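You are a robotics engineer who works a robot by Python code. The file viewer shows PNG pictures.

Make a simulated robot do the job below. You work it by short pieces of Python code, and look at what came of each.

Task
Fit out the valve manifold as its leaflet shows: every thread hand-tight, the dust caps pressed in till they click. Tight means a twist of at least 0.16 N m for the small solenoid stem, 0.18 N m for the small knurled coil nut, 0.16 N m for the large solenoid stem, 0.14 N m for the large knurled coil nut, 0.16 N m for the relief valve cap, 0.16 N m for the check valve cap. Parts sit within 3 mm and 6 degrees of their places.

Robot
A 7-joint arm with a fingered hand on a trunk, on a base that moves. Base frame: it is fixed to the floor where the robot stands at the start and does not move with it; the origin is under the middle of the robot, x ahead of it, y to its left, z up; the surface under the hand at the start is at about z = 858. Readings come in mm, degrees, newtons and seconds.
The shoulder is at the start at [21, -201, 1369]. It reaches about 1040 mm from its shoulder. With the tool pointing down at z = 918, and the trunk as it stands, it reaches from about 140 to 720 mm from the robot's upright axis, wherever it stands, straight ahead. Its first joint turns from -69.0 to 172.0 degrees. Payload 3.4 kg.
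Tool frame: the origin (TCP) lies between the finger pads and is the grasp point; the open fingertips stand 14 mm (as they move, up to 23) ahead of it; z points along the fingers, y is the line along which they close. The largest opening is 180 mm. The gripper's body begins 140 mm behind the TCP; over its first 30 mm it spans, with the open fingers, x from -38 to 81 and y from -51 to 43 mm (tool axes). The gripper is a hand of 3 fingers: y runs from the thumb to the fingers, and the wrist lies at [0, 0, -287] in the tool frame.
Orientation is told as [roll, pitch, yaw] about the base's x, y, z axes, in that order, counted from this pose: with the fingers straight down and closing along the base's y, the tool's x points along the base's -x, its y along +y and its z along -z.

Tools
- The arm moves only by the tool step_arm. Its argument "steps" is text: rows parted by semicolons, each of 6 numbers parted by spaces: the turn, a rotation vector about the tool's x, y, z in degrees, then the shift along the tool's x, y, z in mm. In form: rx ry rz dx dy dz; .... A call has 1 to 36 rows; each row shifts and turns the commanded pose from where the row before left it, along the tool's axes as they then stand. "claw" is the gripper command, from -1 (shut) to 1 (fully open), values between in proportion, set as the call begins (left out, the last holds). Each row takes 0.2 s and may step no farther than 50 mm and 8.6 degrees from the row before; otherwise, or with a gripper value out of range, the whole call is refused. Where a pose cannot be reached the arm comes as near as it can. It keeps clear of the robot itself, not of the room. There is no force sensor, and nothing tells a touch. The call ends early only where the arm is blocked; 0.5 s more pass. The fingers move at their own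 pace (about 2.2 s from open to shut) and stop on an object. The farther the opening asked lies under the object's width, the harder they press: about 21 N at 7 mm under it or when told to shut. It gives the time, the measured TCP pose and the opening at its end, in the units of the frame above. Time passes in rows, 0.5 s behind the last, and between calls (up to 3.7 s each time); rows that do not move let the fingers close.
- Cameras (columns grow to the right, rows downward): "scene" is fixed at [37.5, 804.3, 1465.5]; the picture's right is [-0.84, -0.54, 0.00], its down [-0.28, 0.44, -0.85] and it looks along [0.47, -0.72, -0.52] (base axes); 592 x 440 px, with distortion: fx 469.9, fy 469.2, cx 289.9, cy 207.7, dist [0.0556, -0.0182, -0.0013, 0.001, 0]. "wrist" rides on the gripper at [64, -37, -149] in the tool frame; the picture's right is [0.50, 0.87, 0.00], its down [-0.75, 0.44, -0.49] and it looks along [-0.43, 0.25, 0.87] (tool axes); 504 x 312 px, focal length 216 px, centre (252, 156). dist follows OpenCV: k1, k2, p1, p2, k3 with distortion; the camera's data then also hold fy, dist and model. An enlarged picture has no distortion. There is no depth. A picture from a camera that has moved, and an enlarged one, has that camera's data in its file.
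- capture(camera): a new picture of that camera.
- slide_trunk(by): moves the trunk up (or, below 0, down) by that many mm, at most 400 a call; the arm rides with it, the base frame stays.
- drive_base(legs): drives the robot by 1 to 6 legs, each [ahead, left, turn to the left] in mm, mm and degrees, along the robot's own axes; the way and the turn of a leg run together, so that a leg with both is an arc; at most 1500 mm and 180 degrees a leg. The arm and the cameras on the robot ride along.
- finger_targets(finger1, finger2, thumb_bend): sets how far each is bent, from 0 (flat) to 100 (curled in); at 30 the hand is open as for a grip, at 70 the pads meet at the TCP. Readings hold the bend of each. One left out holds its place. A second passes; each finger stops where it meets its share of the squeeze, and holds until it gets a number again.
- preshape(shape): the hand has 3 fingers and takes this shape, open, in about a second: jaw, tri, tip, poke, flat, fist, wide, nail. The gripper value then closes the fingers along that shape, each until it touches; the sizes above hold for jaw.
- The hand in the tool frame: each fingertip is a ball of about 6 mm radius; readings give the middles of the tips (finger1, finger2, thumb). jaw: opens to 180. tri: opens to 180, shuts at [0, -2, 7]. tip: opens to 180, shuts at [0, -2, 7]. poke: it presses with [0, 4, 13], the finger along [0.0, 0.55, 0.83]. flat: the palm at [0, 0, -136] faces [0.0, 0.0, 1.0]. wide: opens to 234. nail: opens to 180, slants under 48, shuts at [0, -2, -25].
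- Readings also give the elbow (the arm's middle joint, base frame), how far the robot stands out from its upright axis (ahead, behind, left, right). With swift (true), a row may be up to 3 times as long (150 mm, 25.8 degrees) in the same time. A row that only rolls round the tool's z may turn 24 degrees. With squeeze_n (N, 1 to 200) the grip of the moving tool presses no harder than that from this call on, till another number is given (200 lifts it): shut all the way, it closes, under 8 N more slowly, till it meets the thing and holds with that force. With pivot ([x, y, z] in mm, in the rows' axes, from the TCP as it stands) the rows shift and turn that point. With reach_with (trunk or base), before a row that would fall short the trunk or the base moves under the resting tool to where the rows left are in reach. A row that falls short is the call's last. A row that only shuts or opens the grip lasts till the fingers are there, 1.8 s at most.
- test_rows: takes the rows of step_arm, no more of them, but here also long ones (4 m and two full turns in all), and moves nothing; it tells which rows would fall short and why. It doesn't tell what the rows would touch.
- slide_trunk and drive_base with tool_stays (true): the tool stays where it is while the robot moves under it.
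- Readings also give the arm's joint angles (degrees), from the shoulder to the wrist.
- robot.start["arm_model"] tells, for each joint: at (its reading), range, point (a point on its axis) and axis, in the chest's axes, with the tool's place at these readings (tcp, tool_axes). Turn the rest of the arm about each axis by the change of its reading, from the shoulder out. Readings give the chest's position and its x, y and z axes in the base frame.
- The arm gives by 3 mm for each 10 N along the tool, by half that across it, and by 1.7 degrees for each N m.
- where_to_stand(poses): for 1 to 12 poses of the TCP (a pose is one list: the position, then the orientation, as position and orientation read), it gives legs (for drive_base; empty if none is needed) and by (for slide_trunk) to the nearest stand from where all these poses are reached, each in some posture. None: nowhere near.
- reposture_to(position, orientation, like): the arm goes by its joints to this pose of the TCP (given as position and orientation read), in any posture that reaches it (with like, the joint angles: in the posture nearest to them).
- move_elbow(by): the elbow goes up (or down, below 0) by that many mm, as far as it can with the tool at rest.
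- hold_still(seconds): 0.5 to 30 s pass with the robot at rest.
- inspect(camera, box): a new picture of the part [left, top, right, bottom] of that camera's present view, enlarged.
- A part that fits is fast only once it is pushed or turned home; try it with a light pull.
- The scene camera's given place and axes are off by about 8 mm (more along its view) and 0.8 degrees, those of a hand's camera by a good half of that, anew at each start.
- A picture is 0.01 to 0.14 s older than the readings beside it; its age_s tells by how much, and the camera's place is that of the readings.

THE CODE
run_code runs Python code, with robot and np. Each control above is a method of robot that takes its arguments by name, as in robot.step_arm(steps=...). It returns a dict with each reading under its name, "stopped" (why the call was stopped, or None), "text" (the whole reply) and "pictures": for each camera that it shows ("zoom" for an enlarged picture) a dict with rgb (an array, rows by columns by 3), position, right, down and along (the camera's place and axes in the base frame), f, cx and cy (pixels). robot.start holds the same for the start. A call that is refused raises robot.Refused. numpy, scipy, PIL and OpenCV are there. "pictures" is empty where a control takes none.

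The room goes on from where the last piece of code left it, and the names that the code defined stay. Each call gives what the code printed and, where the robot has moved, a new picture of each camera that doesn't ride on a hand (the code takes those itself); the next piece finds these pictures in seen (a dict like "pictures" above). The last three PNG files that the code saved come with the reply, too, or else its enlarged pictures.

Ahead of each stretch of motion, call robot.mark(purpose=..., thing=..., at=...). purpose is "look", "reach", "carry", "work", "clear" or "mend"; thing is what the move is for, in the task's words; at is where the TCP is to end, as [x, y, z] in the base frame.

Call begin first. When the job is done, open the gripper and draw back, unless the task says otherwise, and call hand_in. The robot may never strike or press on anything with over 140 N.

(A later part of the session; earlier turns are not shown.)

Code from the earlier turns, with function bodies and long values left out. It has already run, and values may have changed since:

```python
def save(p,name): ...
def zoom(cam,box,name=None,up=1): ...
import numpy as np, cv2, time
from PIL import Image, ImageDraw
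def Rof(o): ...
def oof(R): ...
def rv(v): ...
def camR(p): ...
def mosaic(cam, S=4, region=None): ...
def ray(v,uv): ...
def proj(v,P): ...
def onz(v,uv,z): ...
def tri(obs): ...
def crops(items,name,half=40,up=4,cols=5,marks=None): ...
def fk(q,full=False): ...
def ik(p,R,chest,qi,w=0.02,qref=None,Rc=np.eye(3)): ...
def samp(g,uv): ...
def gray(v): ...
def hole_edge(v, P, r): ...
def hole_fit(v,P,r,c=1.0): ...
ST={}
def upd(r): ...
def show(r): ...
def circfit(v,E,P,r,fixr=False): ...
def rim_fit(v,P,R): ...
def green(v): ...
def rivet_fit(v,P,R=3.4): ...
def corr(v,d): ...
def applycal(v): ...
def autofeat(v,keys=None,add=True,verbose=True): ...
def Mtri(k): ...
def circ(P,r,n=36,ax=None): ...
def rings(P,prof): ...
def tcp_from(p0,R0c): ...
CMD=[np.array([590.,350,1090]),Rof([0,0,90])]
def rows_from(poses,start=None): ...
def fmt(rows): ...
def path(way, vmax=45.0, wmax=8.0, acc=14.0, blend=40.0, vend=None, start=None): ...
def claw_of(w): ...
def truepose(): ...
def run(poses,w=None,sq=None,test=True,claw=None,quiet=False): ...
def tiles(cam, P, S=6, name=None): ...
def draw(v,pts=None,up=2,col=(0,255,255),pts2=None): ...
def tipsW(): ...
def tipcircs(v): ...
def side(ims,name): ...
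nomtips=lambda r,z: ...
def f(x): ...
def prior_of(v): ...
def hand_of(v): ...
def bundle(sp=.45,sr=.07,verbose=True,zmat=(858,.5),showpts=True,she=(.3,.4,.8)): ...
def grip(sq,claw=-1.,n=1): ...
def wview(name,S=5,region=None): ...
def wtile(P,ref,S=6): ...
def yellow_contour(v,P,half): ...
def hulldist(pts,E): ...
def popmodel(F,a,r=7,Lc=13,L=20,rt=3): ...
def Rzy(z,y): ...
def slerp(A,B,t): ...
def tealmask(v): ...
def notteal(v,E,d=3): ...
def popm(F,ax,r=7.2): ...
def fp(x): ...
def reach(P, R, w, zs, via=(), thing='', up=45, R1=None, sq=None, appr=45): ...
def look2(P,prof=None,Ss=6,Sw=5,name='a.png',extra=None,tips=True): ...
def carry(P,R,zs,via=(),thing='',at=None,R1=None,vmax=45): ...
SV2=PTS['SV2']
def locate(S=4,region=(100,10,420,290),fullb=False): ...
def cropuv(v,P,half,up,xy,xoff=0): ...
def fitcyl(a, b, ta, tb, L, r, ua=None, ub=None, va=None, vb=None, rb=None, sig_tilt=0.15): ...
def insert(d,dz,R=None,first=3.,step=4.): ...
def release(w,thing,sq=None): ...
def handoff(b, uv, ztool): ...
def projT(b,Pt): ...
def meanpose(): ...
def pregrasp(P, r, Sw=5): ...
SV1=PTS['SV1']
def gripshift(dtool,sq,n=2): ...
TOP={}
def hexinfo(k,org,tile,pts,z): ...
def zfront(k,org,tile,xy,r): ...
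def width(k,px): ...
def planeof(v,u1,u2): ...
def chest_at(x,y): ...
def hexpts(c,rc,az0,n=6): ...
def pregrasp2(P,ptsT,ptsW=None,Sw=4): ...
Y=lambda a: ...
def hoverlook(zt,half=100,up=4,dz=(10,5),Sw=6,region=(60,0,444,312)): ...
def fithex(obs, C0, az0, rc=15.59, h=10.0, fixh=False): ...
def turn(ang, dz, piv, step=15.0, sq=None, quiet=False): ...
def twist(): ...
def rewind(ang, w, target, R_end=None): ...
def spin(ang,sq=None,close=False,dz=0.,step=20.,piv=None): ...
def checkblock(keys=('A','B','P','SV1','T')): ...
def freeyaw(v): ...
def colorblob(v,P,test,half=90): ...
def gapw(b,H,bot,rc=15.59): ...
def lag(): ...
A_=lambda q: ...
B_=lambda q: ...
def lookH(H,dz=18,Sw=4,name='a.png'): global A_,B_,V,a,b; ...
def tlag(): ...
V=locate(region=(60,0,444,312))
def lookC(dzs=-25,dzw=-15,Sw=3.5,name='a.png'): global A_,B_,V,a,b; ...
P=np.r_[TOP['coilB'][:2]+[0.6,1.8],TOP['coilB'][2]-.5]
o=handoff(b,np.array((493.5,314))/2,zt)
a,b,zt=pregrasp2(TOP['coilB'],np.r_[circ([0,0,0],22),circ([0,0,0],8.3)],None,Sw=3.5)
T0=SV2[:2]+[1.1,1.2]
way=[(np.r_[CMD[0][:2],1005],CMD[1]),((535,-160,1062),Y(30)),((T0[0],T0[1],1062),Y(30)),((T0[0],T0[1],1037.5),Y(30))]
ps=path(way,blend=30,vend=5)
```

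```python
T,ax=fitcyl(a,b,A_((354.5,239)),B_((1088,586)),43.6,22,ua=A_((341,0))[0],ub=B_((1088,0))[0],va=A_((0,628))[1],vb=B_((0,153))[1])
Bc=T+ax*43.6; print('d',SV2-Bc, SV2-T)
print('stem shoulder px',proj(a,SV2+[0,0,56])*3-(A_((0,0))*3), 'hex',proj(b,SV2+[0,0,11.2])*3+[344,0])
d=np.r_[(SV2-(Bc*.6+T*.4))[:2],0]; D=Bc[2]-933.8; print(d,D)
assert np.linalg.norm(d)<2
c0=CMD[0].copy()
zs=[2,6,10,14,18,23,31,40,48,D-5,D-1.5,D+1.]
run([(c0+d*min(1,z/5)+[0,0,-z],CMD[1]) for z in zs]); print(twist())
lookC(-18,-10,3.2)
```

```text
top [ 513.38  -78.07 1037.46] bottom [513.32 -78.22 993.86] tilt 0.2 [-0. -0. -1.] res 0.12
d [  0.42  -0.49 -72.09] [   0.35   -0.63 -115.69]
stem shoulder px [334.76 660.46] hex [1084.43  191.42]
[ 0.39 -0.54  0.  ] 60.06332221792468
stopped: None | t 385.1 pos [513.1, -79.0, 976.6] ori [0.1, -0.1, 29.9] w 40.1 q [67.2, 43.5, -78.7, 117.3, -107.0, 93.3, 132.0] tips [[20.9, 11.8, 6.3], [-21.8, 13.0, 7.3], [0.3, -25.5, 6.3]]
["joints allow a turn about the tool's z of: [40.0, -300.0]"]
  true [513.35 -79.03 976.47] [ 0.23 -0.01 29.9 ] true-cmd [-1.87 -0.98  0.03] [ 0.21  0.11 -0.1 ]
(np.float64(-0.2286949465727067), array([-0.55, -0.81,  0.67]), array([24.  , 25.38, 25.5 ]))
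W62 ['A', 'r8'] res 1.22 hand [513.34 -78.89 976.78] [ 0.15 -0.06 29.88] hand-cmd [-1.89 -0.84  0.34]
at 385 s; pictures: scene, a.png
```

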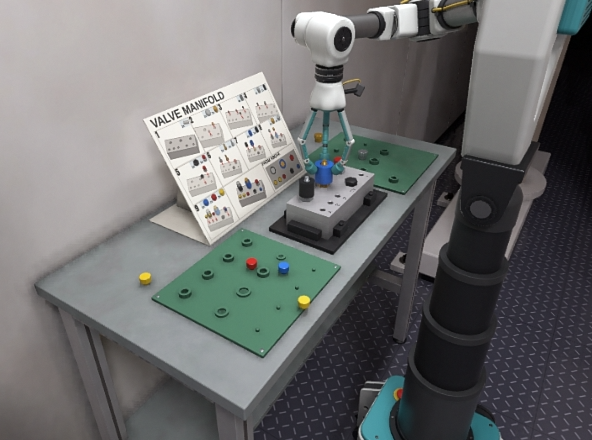

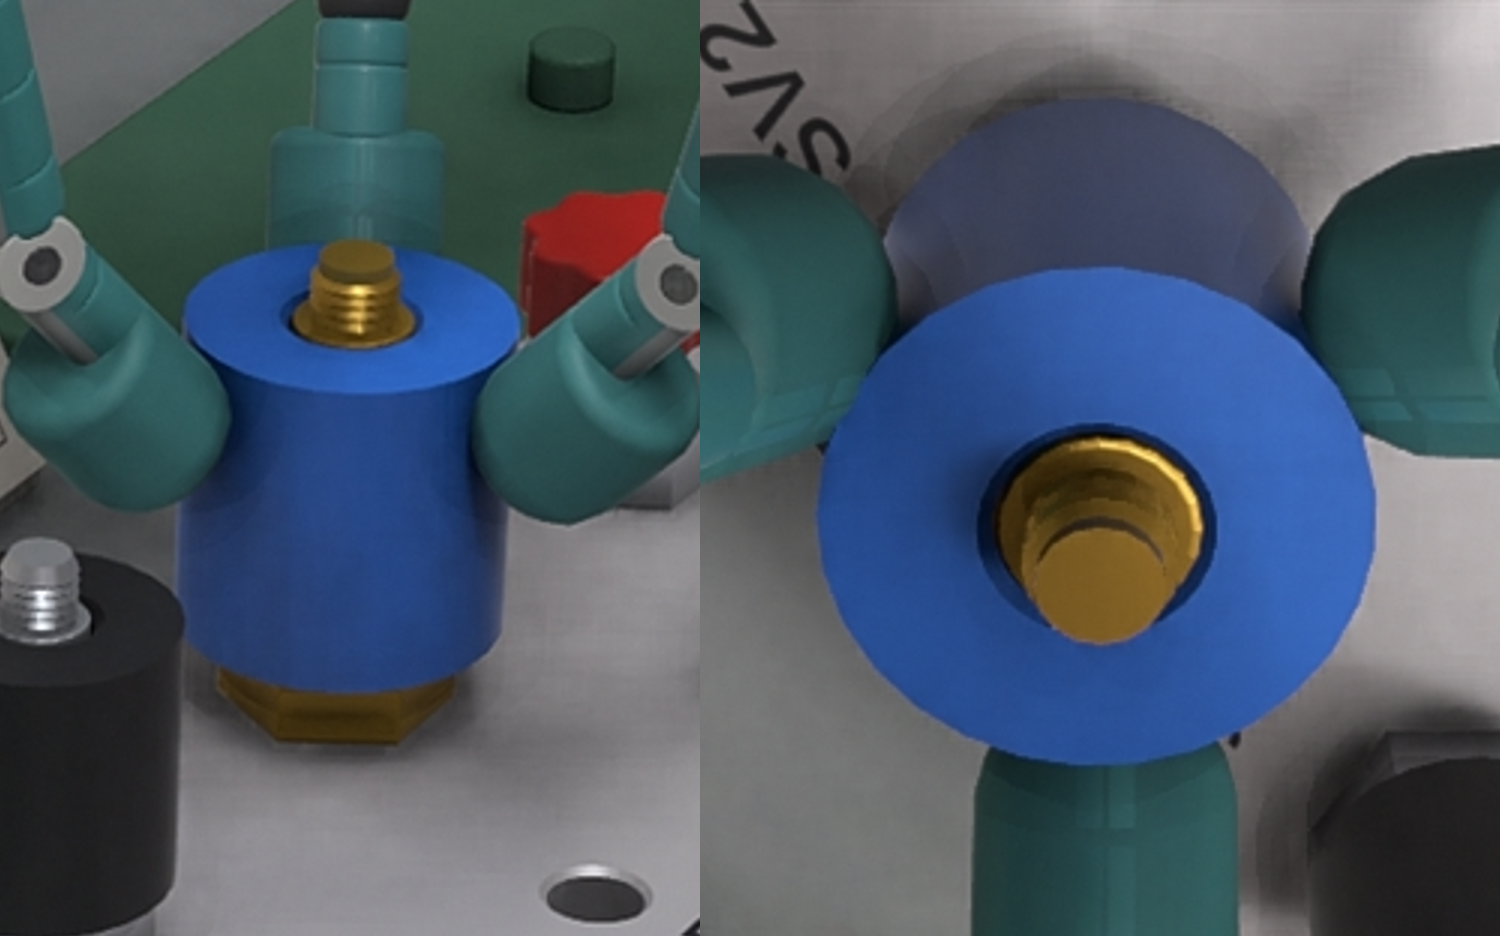

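```python
release(54,'blue coil')
P=np.r_[TOP['nutS'][:2]+[0.6,2.0],TOP['nutS'][2]+2.6]
reach(P,Y(30),54,1030,thing='small knurled coil nut',appr=60,via=[((535,-230,1020),Y(30))])
a,b,zt=pregrasp2(TOP['nutS'],circ([0,0,0],14.5),None,Sw=4)
```

```text
stopped: None | t 386.4 pos [512.9, -79.6, 976.7] ori [0.1, -0.1, 29.9] w 54.3 q [67.1, 43.5, -78.7, 117.2, -107.0, 93.2, 131.9] tips [[28.6, 16.0, 6.5], [-28.0, 17.7, 7.4], [0.5, -33.4, 7.1]]
["joints allow a turn about the tool's z of: [40.0, -300.0]"]
stopped: None | t 389.9 pos [552.9, -383.9, 883.8] ori [0.1, -0.1, 29.9] w 54.4 q [56.4, 75.6, -78.8, 98.3, -101.8, 70.0, 84.3] tips [[28.6, 16.0, 6.5], [-28.9, 17.1, 7.3], [0.5, -33.4, 7.1]]
["joints allow a turn about the tool's z of: [90.0, -250.0]"]
  true [ 552.25 -386.41  884.31] [ 0.1   0.05 29.74] true-cmd [-2.62 -2.33  0.47] [ 0.06  0.1  -0.26]
top at tool z 2.814875182963533
centre px [520.82 300.88] mm/px(2x) ~0.096
at 390 s; pictures: scene, a.png
```

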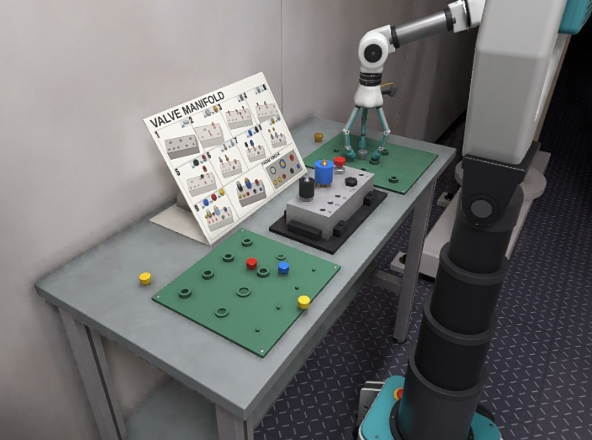

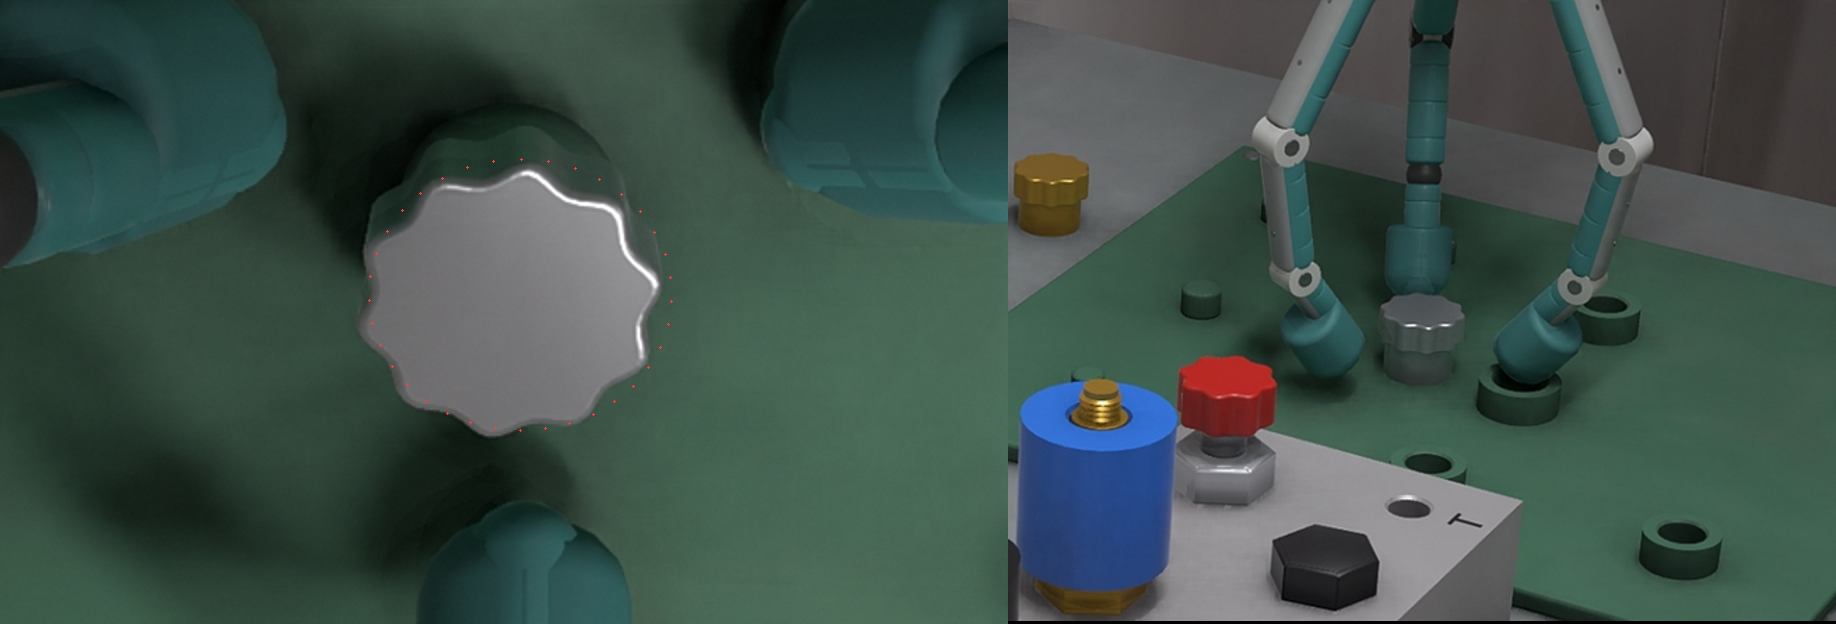

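```python
o=handoff(b,np.array((510,307))/2,zt+.5); print(o)
gripshift([o[0],o[1],0.6],7,n=3); print(twist())
a,b,zt=pregrasp2(TOP['nutS'],circ([0,0,0],14.5),None,Sw=4); Image.open('a.png').save('b.png')
assert 22<ST['gripper_width']<31
robot.mark(purpose='carry',thing='small knurled coil nut',at=[float(SV1[0]),float(SV1[1]),998.])
T0=SV1[:2]+[1.0,0.]
way=[(np.r_[CMD[0][:2],935],Y(40)),((540,-290,1020),Y(115)),((520,-130,1045),Y(200)),((T0[0],T0[1],1040),Y(270)),((T0[0],T0[1],1011.),Y(270))]
ps=path(way,wmax=8.4,blend=30,vend=5); print(len(ps))
run(ps,claw=-1,sq=14); print(twist())
lookC(-22,-12,4)
```

```text
[-1.31 -0.44  3.31]
stopped: None | t 391.3 pos [553.6, -385.4, 884.0] ori [0.1, -0.1, 29.9] w 27.4 q [56.4, 75.5, -78.8, 98.1, -101.8, 70.1, 84.3] tips [[15.4, 9.5, 7.4], [-16.0, 9.2, 7.4], [0.2, -21.0, 7.4]]
["joints allow a turn about the tool's z of: [90.0, -250.0]"]
(np.float64(0.7721636338214068), array([1.67, 0.1 , 0.55]), array([18.09, 18.46, 21.  ]))
top at tool z 2.1907193245517647
centre px [511.19 311.01] mm/px(2x) ~0.096
33
stopped: None | t 398.4 pos [510.2, -0.4, 1010.0] ori [-0.1, -0.2, -90.2] w 27.5 q [76.4, 31.1, -85.0, 113.4, -101.8, 92.9, -98.2] tips [[15.3, 8.0, 6.7], [-16.0, 8.3, 6.9], [0.2, -20.0, 6.9]]
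["joints allow a turn about the tool's z of: [280.0, -70.0]"]
  true [ 509.56   -2.24 1011.62] [ -0.04  -0.22 -90.12] true-cmd [-3.95 -3.55  0.62] [-0.22  0.04 -0.12]
(np.float64(0.2529638569473889), array([-2.4 ,  2.58,  0.57]), array([17.27, 18.02, 20.  ]))
W63 ['T', 'B', 'A', 'r3'] res 2.00 hand [ 510.04   -0.15 1010.83] [ -0.07  -0.13 -90.1 ] hand-cmd [-3.47 -1.46 -0.17]
at 398 s; pictures: scene, b.png, a.png
```

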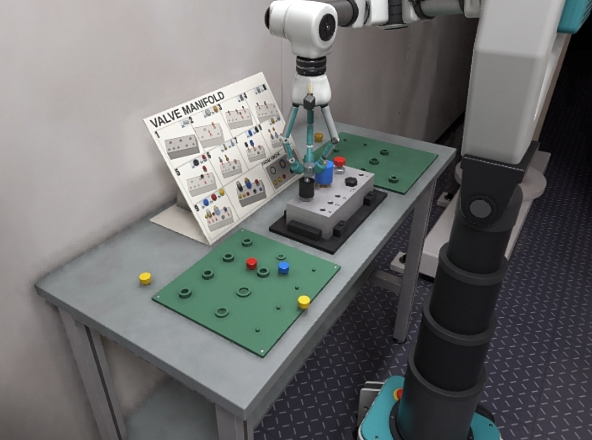

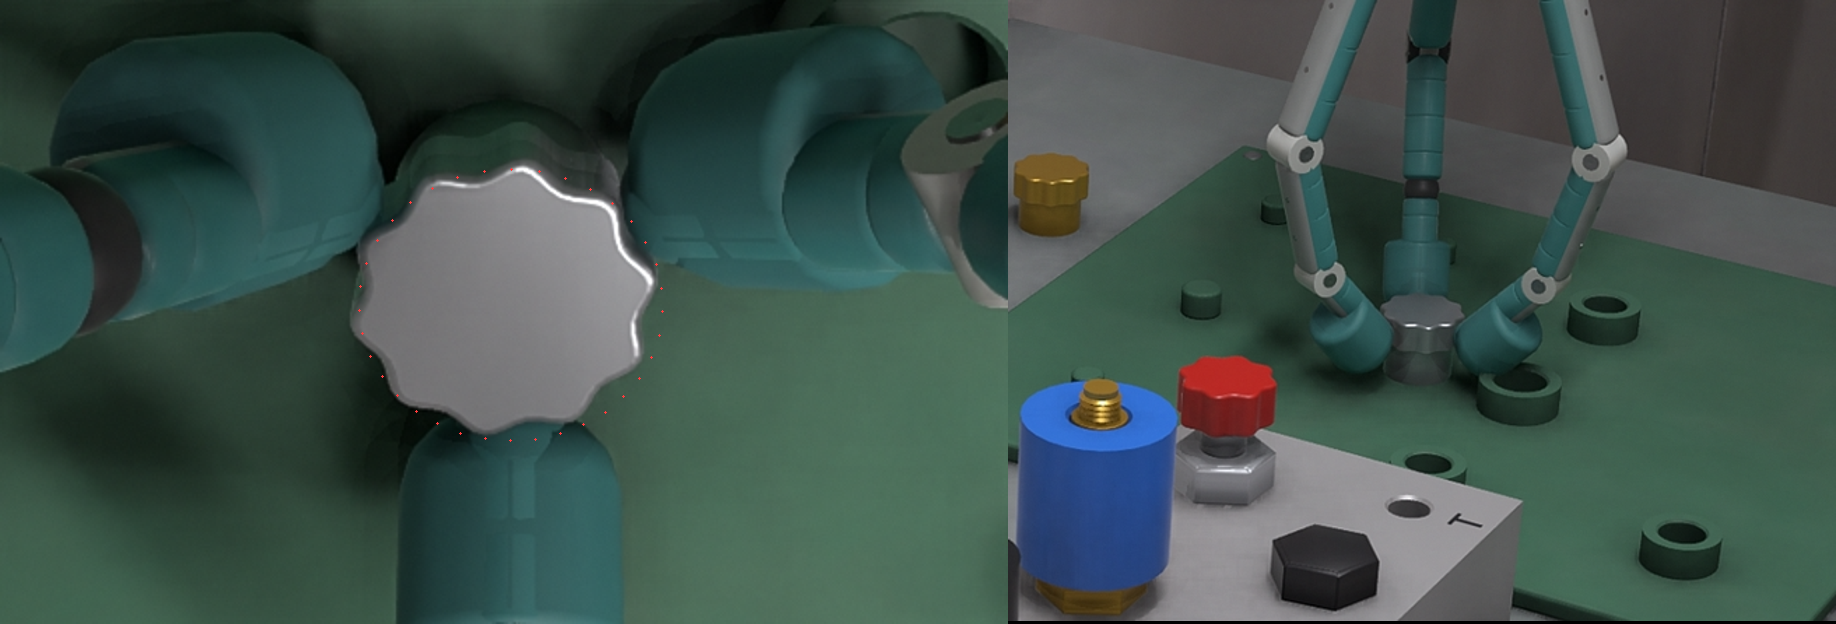

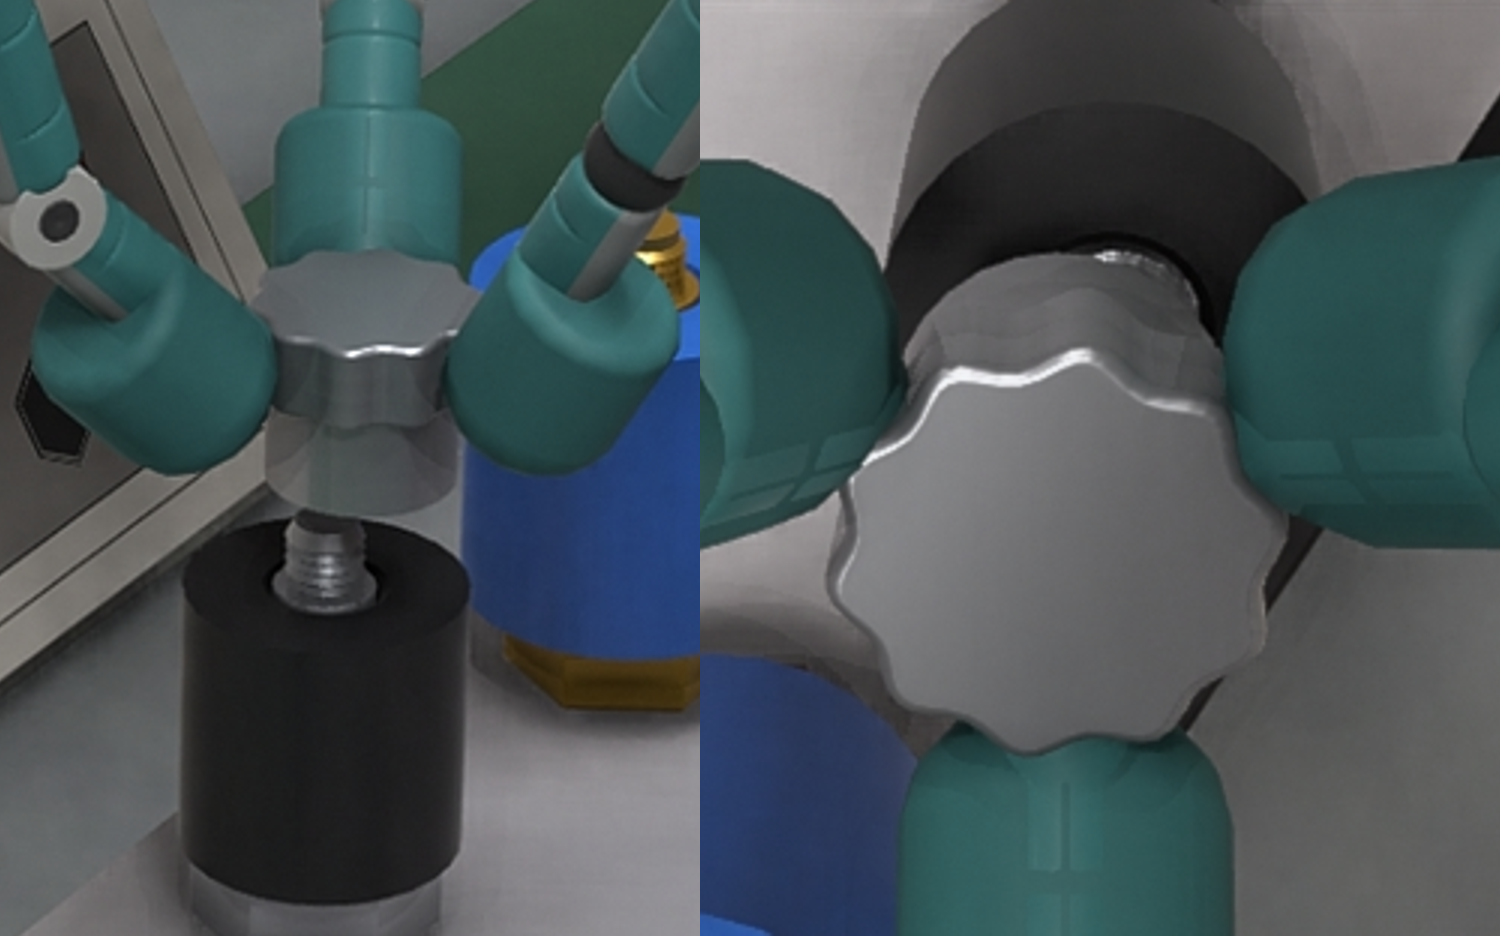

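```python
T,ax=fitcyl(a,b,A_((366,303)),B_((1058,557.5)),23.0,14.5,ua=A_((361.5,0))[0],ub=B_((1060,0))[0],va=A_((0,516))[1],vb=B_((0,252))[1],rb=12)
Bc=T+ax*23.; print('d',SV1-Bc, SV1-T, 'tool',ST['true'][1].T@(T-ST['true'][0]))
print('stem shoulder px',proj(a,SV1+[0,0,48.2])*3-(A_((0,0))*3), 'coil top',proj(b,circ(SV1+[0,0,47.7],17.75,90)).min(0)*3+[344,0],proj(b,SV1+[0,0,47.7])*3+[344,0])
```

```text
top [ 508.62   -0.4  1009.27] bottom [508.59  -0.51 986.27] tilt 0.3 [-0. -0. -1.] res 0.1
d [  3.92   1.82 -64.51] [  3.89   1.71 -87.51] tool [-0.25 -1.42  1.55]
stem shoulder px [323.38 583.83] coil top [886.61 103.04] [1117.66  329.91]
at 398 s; pictures: none, as the robot has not moved
```

```python
insert([3.9,1.8],15.,first=4.5,step=3.5); print(twist())
lookC(-15,-8,4)
```

```text
stopped: None | t 399.7 pos [515.5, 1.3, 999.5] ori [-0.1, -0.2, -90.2] w 28.4 q [75.6, 30.8, -85.7, 112.1, -102.9, 92.0, -99.1] tips [[14.5, 6.9, 5.5], [-15.3, 8.2, 6.3], [-0.1, -20.4, 6.3]]
["joints allow a turn about the tool's z of: [280.0, -70.0]"]
  true [ 513.93    0.91 1000.18] [ -0.01  -0.08 -90.12] true-cmd [-3.48 -2.2   4.18] [-0.08  0.01 -0.12]
(np.float64(-1.0072785541659168), array([-4.55,  1.81, -0.28]), array([16.06, 17.36, 20.4 ]))
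W64 ['T', 'B', 'A'] res 2.50 hand [514.25   1.87 998.92] [ -0.08  -0.11 -90.11] hand-cmd [-3.16 -1.24  2.92]
at 400 s; pictures: scene, a.png
```

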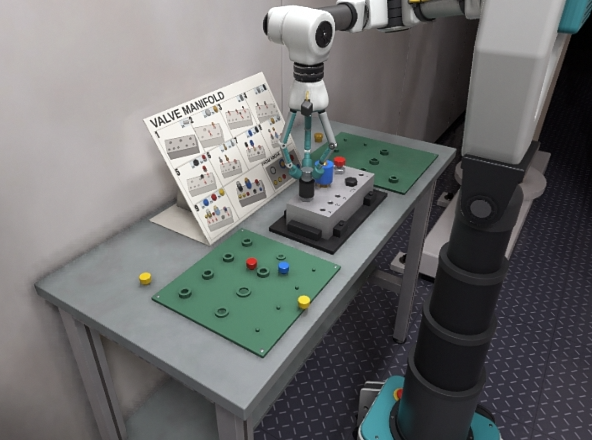

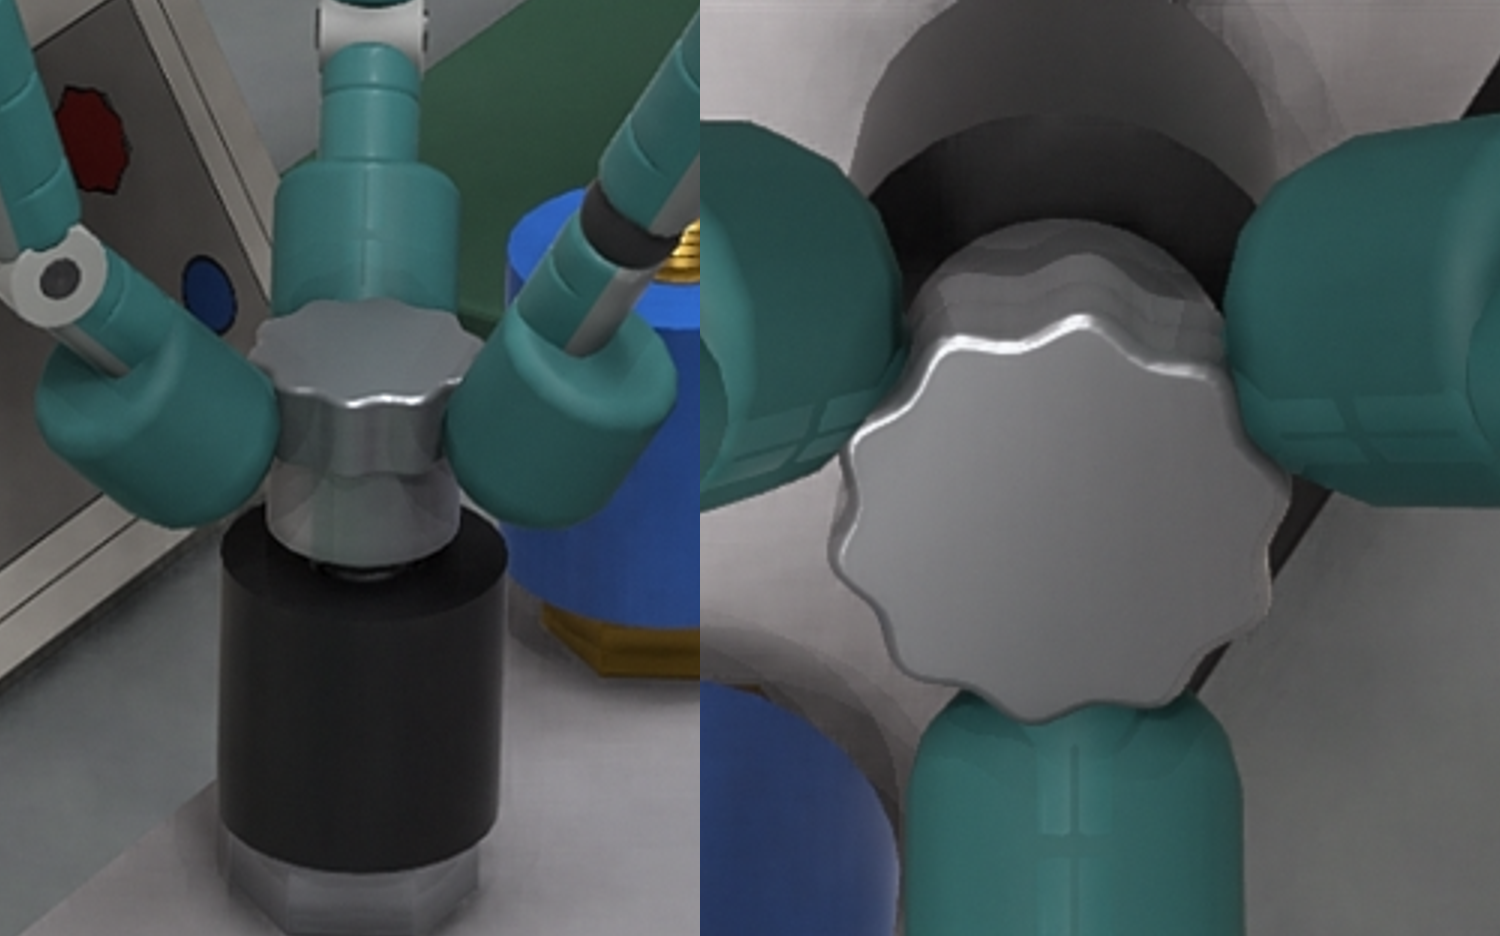

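```python
def nuttop(ta,tb):
    T=tri([(a,A_(ta)),(b,B_(tb))]); print('nut top',T[0],'miss %.2f'%T[1][0]); return T[0]
nuttop((367,353),(1061,523))
robot.mark(purpose='work',thing='small knurled coil nut',at=[float(SV1[0]),float(SV1[1]),995.])
spin(268,sq=14,dz=0.3,piv=np.array([-.4,-1.6])); print('lag',lag())
lookC(-15,-8,4)
```

```text
nut top [512.38   1.58 997.78] miss 0.05
spin 268 stopped None t 403.5 pos [513.0, 2.8, 998.1] yaw 2.3 cmdyaw 2.0 cmdz 995.7 w 30.3 q [63.6, 29.1, -71.7, 112.7, -109.9, 102.7, 165.6] twist -2.0 [-5.74  0.07 -0.28] [17.77 15.23 20.4 ]
lag 0.3000000000000398
W65 ['P', 'B', 'A'] res 1.88 hand [512.69   2.99 997.46] [0.1  0.07 2.17] hand-cmd [-2.67 -1.3   1.76]
at 404 s; pictures: scene, a.png
```

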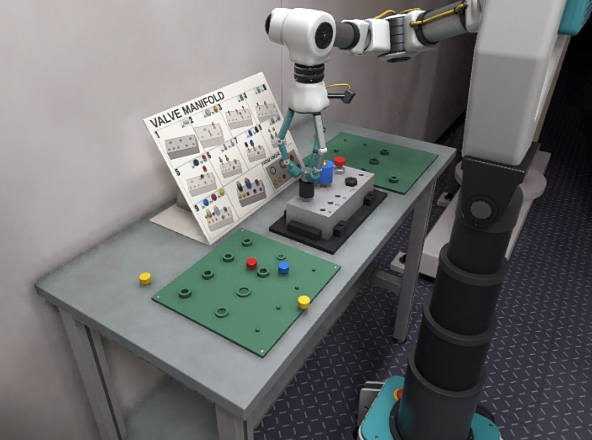

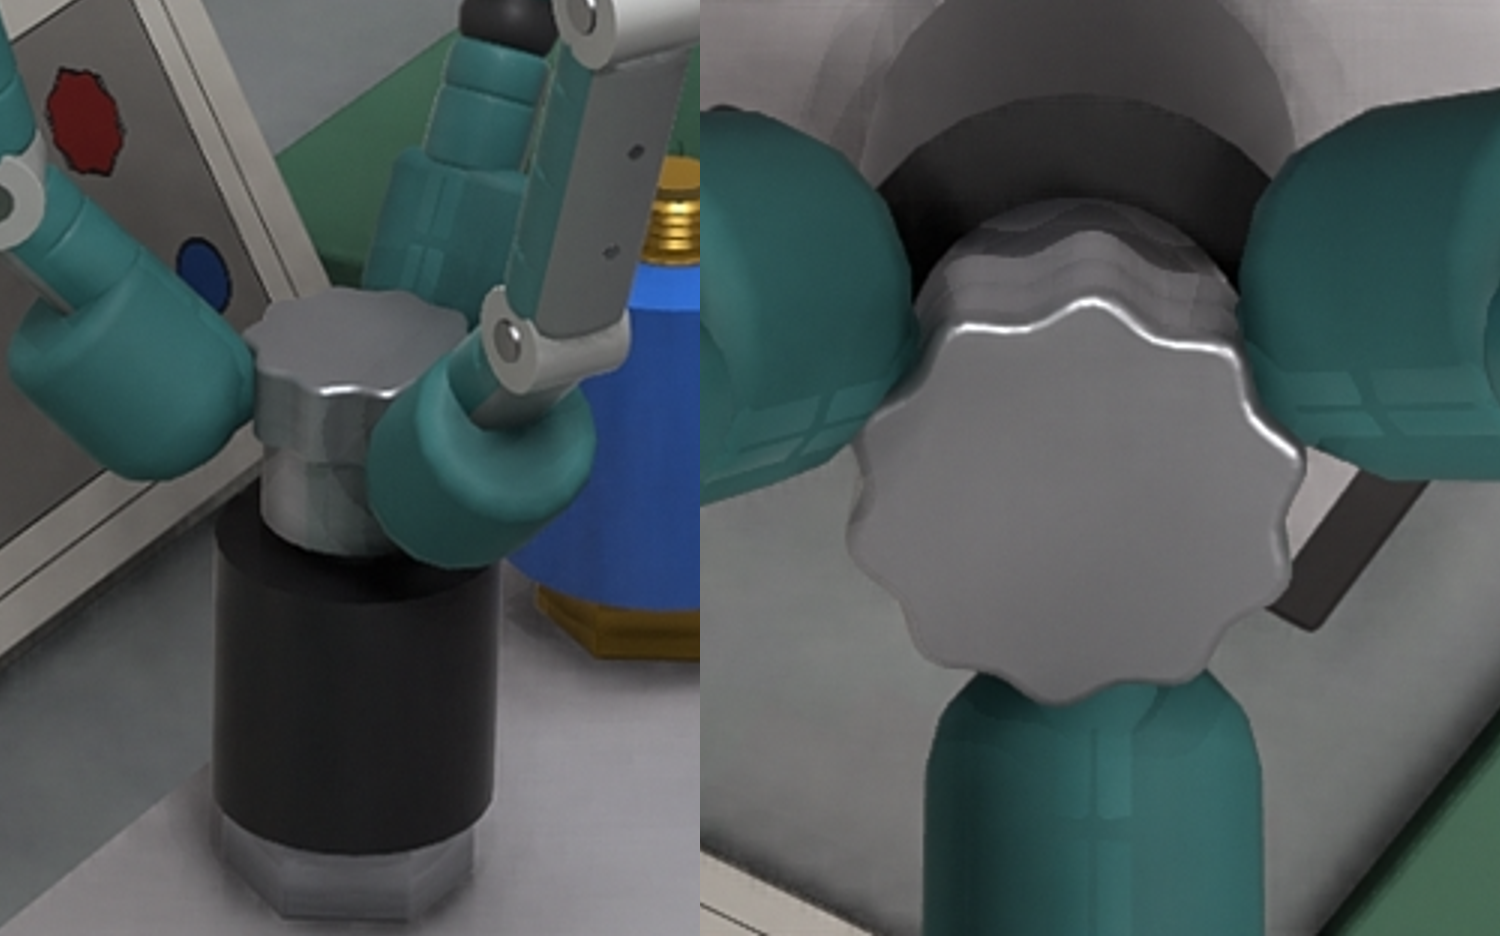

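```python
T=nuttop((360,342),(1076,504))
tg=np.r_[SV1[:2]+[2.6,1.3],T[2]+2.6]
rewind(324,40,tg)
spin(324,sq=14,close=True,dz=.7); print('lag',lag())
lookC(-15,-8,4)
```

```text
nut top [512.4    1.42 996.72] miss 0.19
stopped: None | t 408.4 pos [514.4, 1.2, 999.9] ori [0.2, 0.1, -33.9] w 38.8 q [84.2, 30.8, -95.2, 112.6, -98.1, 84.3, -153.5] tips [[22.8, 12.9, 7.1], [-22.7, 12.5, 7.0], [-0.4, -26.1, 6.9]]
["joints allow a turn about the tool's z of: [330.0, -10.0]"]
spin 324 stopped None t 413.6 pos [512.9, 1.5, 997.6] yaw 1.8 cmdyaw 2.0 cmdz 998.6 w 26.4 q [63.2, 29.4, -71.3, 112.8, -110.1, 102.9, 165.7] twist 0.0 [-1.46  1.26  0.3 ] [18.21 17.68 19.  ]
lag -0.1999999999999602
W66 ['P', 'B', 'A', 'r6'] res 1.44 hand [513.06   1.33 997.72] [0.04 0.13 1.86] hand-cmd [-2.05 -1.28 -0.9 ]
at 414 s; pictures: scene, a.png
```

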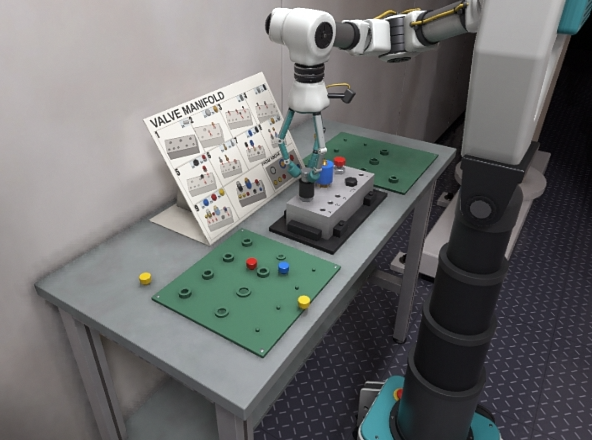

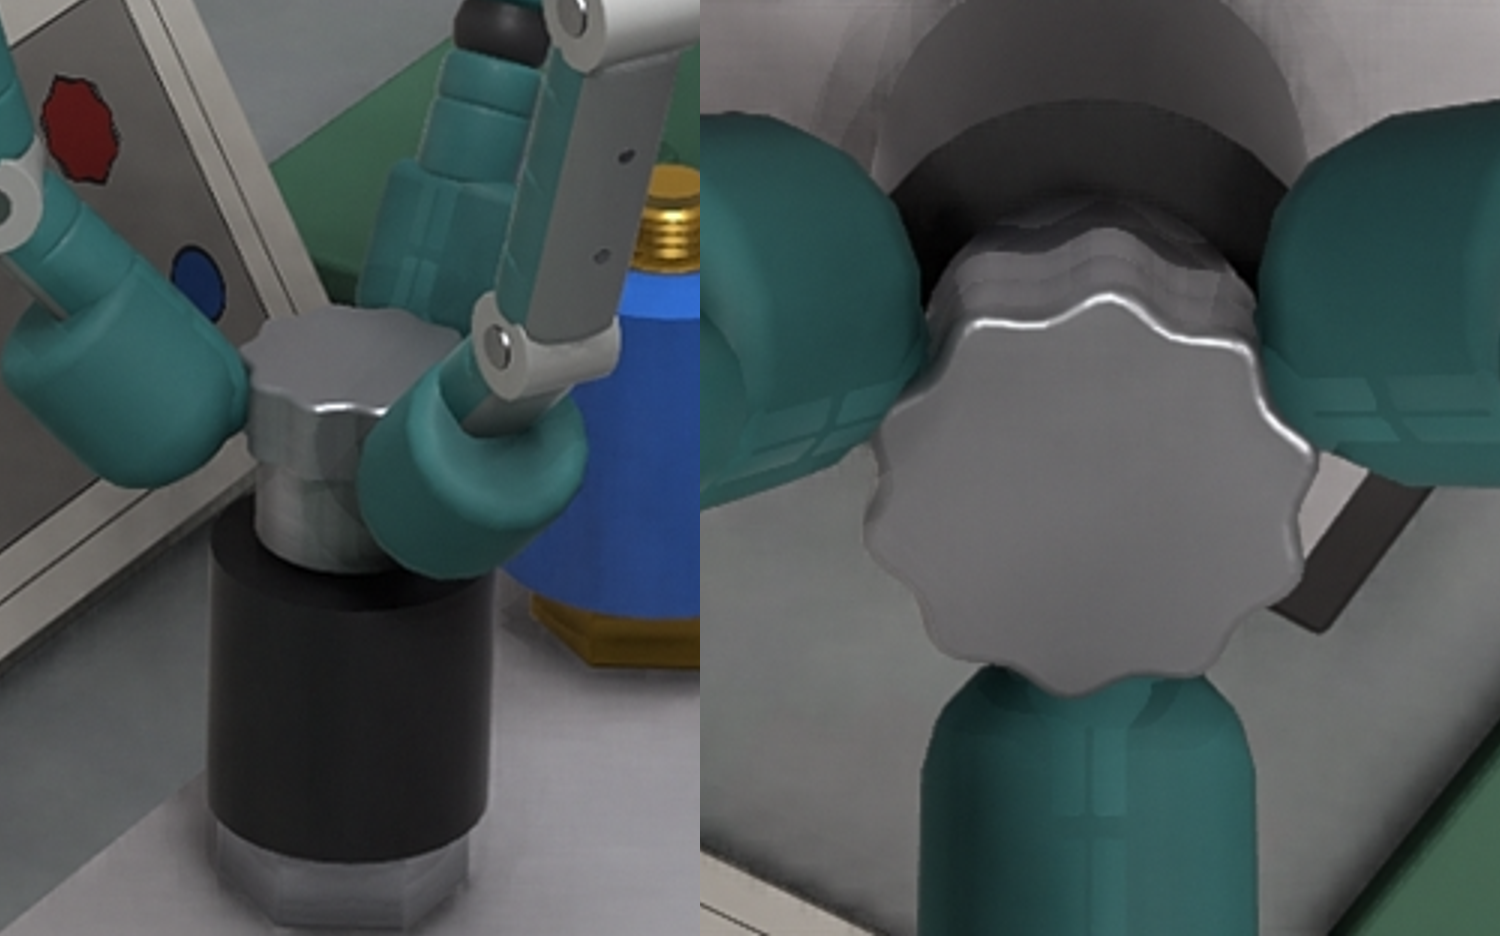

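```python
T=nuttop((354,359),(1091,499))
rewind(324,40,np.r_[SV1[:2]+[2.2,1.3],T[2]+2.5])
spin(324,sq=14,close=True,dz=.6); print('lag',lag())
lookC(-15,-8,4)
```

```text
nut top [512.51   1.42 995.35] miss 0.24
stopped: None | t 418.6 pos [512.7, 1.7, 998.1] ori [0.2, 0.0, -34.1] w 40.4 q [84.1, 30.6, -95.4, 112.5, -98.4, 84.2, -153.2] tips [[23.1, 12.6, 7.4], [-22.6, 13.4, 7.1], [0.4, -25.6, 7.3]]
["joints allow a turn about the tool's z of: [330.0, -20.0]"]
spin 324 stopped None t 423.8 pos [512.9, 2.7, 996.4] yaw 2.0 cmdyaw 2.0 cmdz 997.2 w 27.4 q [63.4, 29.4, -71.6, 112.8, -109.9, 102.7, 165.7] twist -0.8 [-0.68 -1.07 -0.62] [18.58 18.21 18.4 ]
lag 2.842170943040401e-14
W67 ['P', 'B', 'A', 'r6'] res 1.24 hand [512.73   1.95 996.38] [0.07 0.21 1.89] hand-cmd [-1.98 -0.66 -0.86]
at 424 s; pictures: scene, a.png
```

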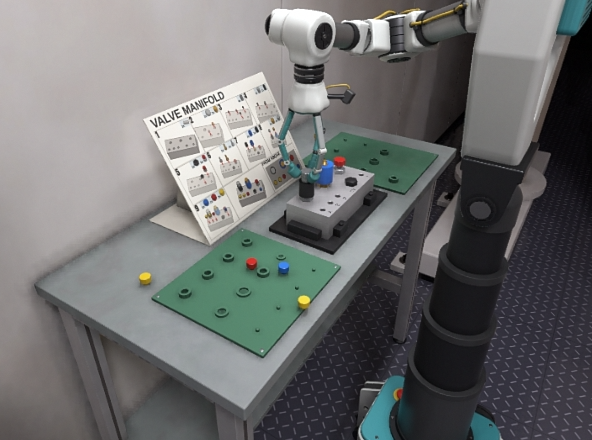

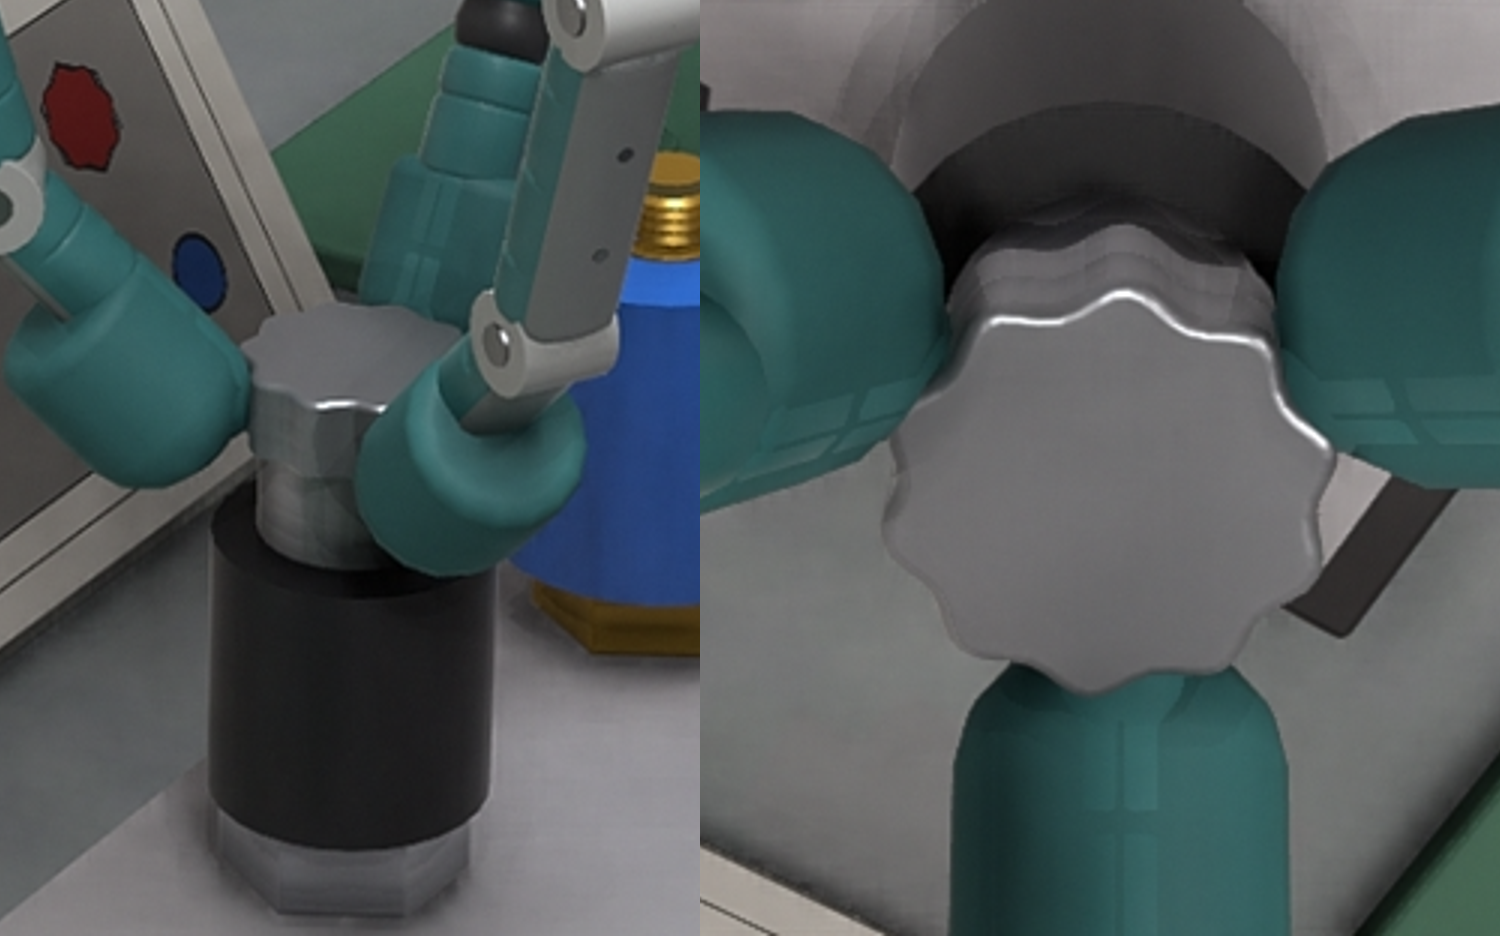

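```python
T=nuttop((356,357),(1110,496))
rewind(252,40,np.r_[SV1[:2]+[2.0,1.0],T[2]+2.4]); L0=(lag()+tlag())/2; print('free lag',L0)
spin(125,sq=17,close=True,dz=.3); print('lag',lag(),tlag())
for i in range(3):
    if twist()[0]<-4 or (lag()+tlag())/2>.4: break
    spin(32); print('lag',lag(),tlag())
lookC(-15,-8,4); y0=freeyaw(V)[1][2]; print(y0-oof(CMD[1])[2])
```

```text
nut top [512.35   1.44 994.08] miss 0.15
stopped: None | t 428.1 pos [513.2, 2.7, 996.0] ori [0.1, 0.1, -106.0] w 40.5 q [80.7, 30.7, -91.9, 112.4, -100.3, 87.0, -81.7] tips [[22.1, 13.0, 7.2], [-21.9, 12.2, 7.0], [-0.9, -26.0, 6.7]]
["joints allow a turn about the tool's z of: [260.0, -90.0]"]
free lag 0.016494041558999584
spin 125 stopped None t 431.3 pos [513.6, 0.3, 994.3] yaw 128.9 cmdyaw 129.0 cmdz 996.2 w 25.8 q [73.7, 30.9, -83.8, 112.4, -103.8, 93.3, 41.6] twist -0.4 [ 0.96 -2.29  0.  ] [16.33 19.28 17.2 ]
lag -0.0999999999999659 -0.1797262605563219
spin 32 stopped None t 432.5 pos [512.8, 0.1, 995.3] yaw 97.0 cmdyaw 97.0 cmdz 996.2 w 25.7 q [71.3, 30.8, -81.0, 112.8, -105.5, 95.4, 73.3] twist -1.9 [-0.21 -6.68  1.2 ] [16.71 18.08 19.1 ]
lag 2.842170943040401e-14 -0.10407575676282477
spin 32 stopped None t 433.7 pos [512.4, 0.2, 995.2] yaw 65.2 cmdyaw 65.0 cmdz 996.2 w 25.7 q [68.7, 30.4, -78.0, 112.6, -106.7, 97.8, 104.1] twist -1.9 [-0.21 -6.68  1.2 ] [16.71 18.08 19.1 ]
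lag 0.20000000000004547 0.052650686145625514
spin 32 stopped None t 435.8 pos [511.3, 0.3, 995.7] yaw 33.6 cmdyaw 33.0 cmdz 996.2 w 25.1 q [66.5, 30.1, -75.6, 112.7, -108.2, 99.6, 135.1] twist -7.6 [ -8.54 -15.     0.66] [18.59 17.68 17.4 ]
lag 0.6000000000000227 0.6721968892249208
W68 ['P', 'B', 'A'] res 1.53 hand [512.68   0.76 995.1 ] [ 0.08  0.18 33.51] hand-cmd [-1.83 -1.54 -1.08]
0.5464817996699693
at 436 s; pictures: scene, a.png
```

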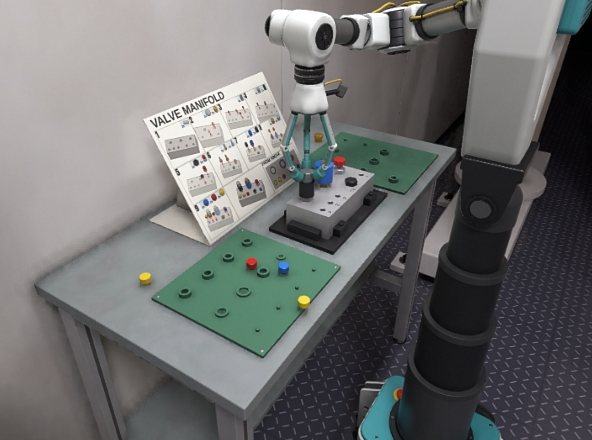

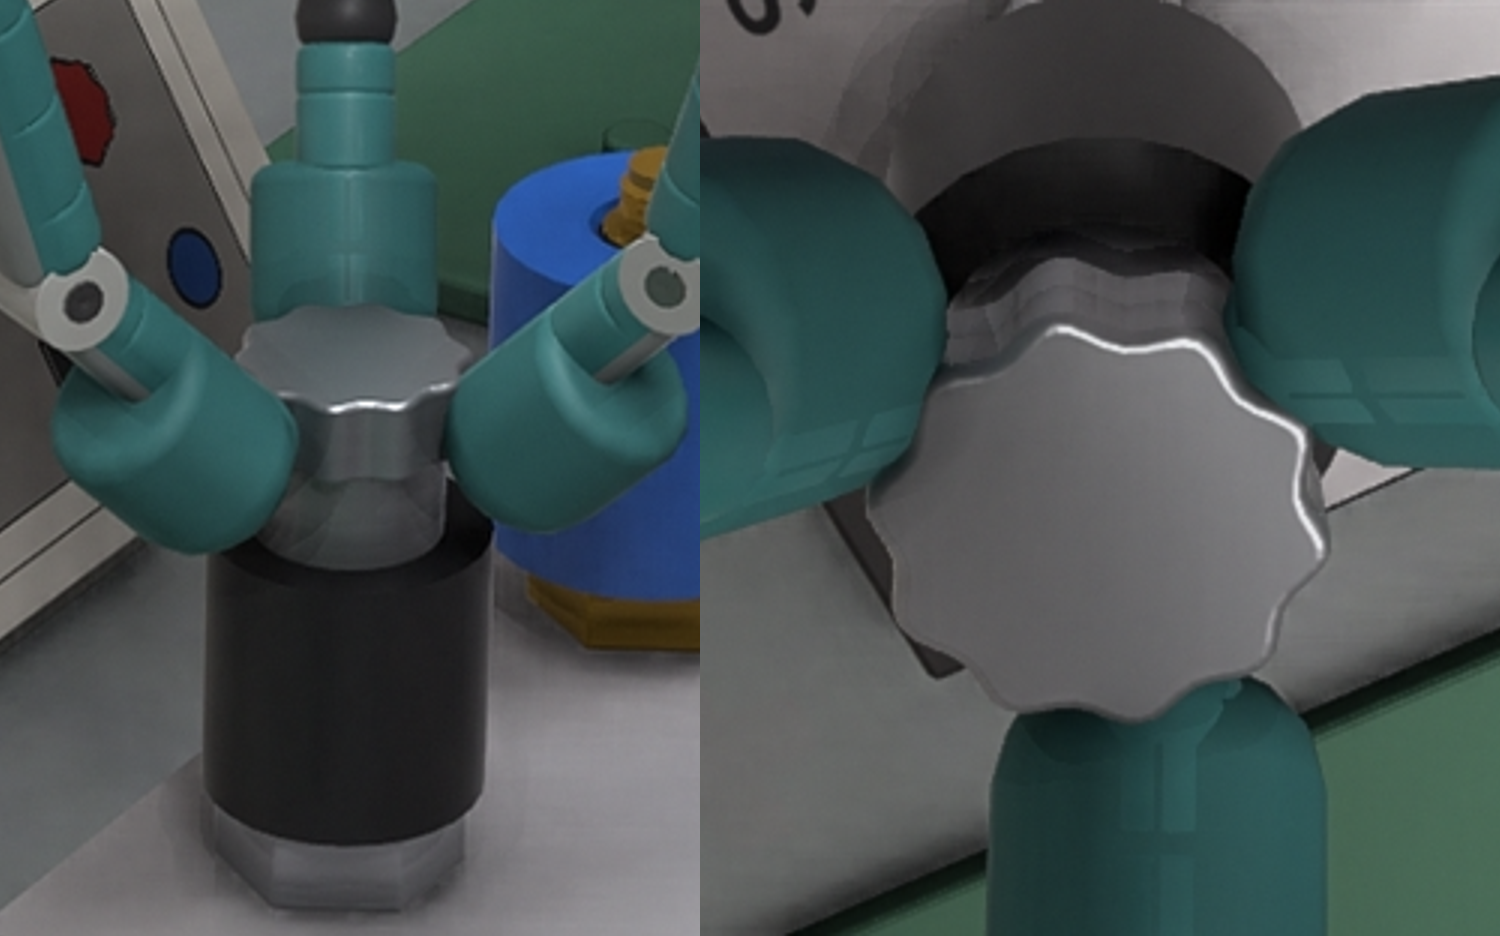

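```python
spin(5,step=8); V=locate(region=(60,0,444,312)); y0=freeyaw(V)[1][2]; print(y0-oof(CMD[1])[2])
release(44,'small knurled coil nut')
lookC(-15,-8,4); y1=freeyaw(V)[1][2]; print(y0,y1,'torque',(y0-y1)/1.7, 'lag',lag(),tlag())
a2=tiles('scene',TOP['nutB'],6); draw(a2,rings(TOP['nutB'],[(0,14.5),(-23.5,12)]),2).save('b.png')
```

```text
spin 5 stopped None t 436.9 pos [511.9, -7.6, 996.3] yaw 27.9 cmdyaw 28.0 cmdz 996.2 w 19.6 q [66.2, 29.8, -75.3, 112.7, -108.4, 101.1, 140.8] twist 33.7 [15.26 86.93 -1.09] [15.34 15.39 10.5 ]
W69 ['P', 'B', 'A'] res 8.72 hand [510.1  -8.8 995.2] [-0.37  0.52 28.  ] hand-cmd [ -4.41 -11.11  -0.98]
0.04648514171613982
stopped: None | t 439.1 pos [512.8, 0.2, 996.2] ori [-0.2, 0.3, 27.9] w 43.4 q [66.1, 29.8, -75.0, 112.7, -108.5, 100.4, 140.8] tips [[25.8, 13.6, 7.6], [-24.7, 12.9, 7.3], [0.2, -27.3, 7.1]]
["joints allow a turn about the tool's z of: [40.0, -310.0]"]
W70 ['P', 'B', 'A', 'r5', 'r6', 'r8'] res 2.93 hand [512.5    0.01 996.14] [-0.15  0.14 27.87] hand-cmd [-2.01 -2.3  -0.04]
28.046485141716108 27.872377783014166 torque 0.10241609335408362 lag -0.0999999999999659 -0.12624522663156768
at 439 s; pictures: scene, a.png, b.png
```

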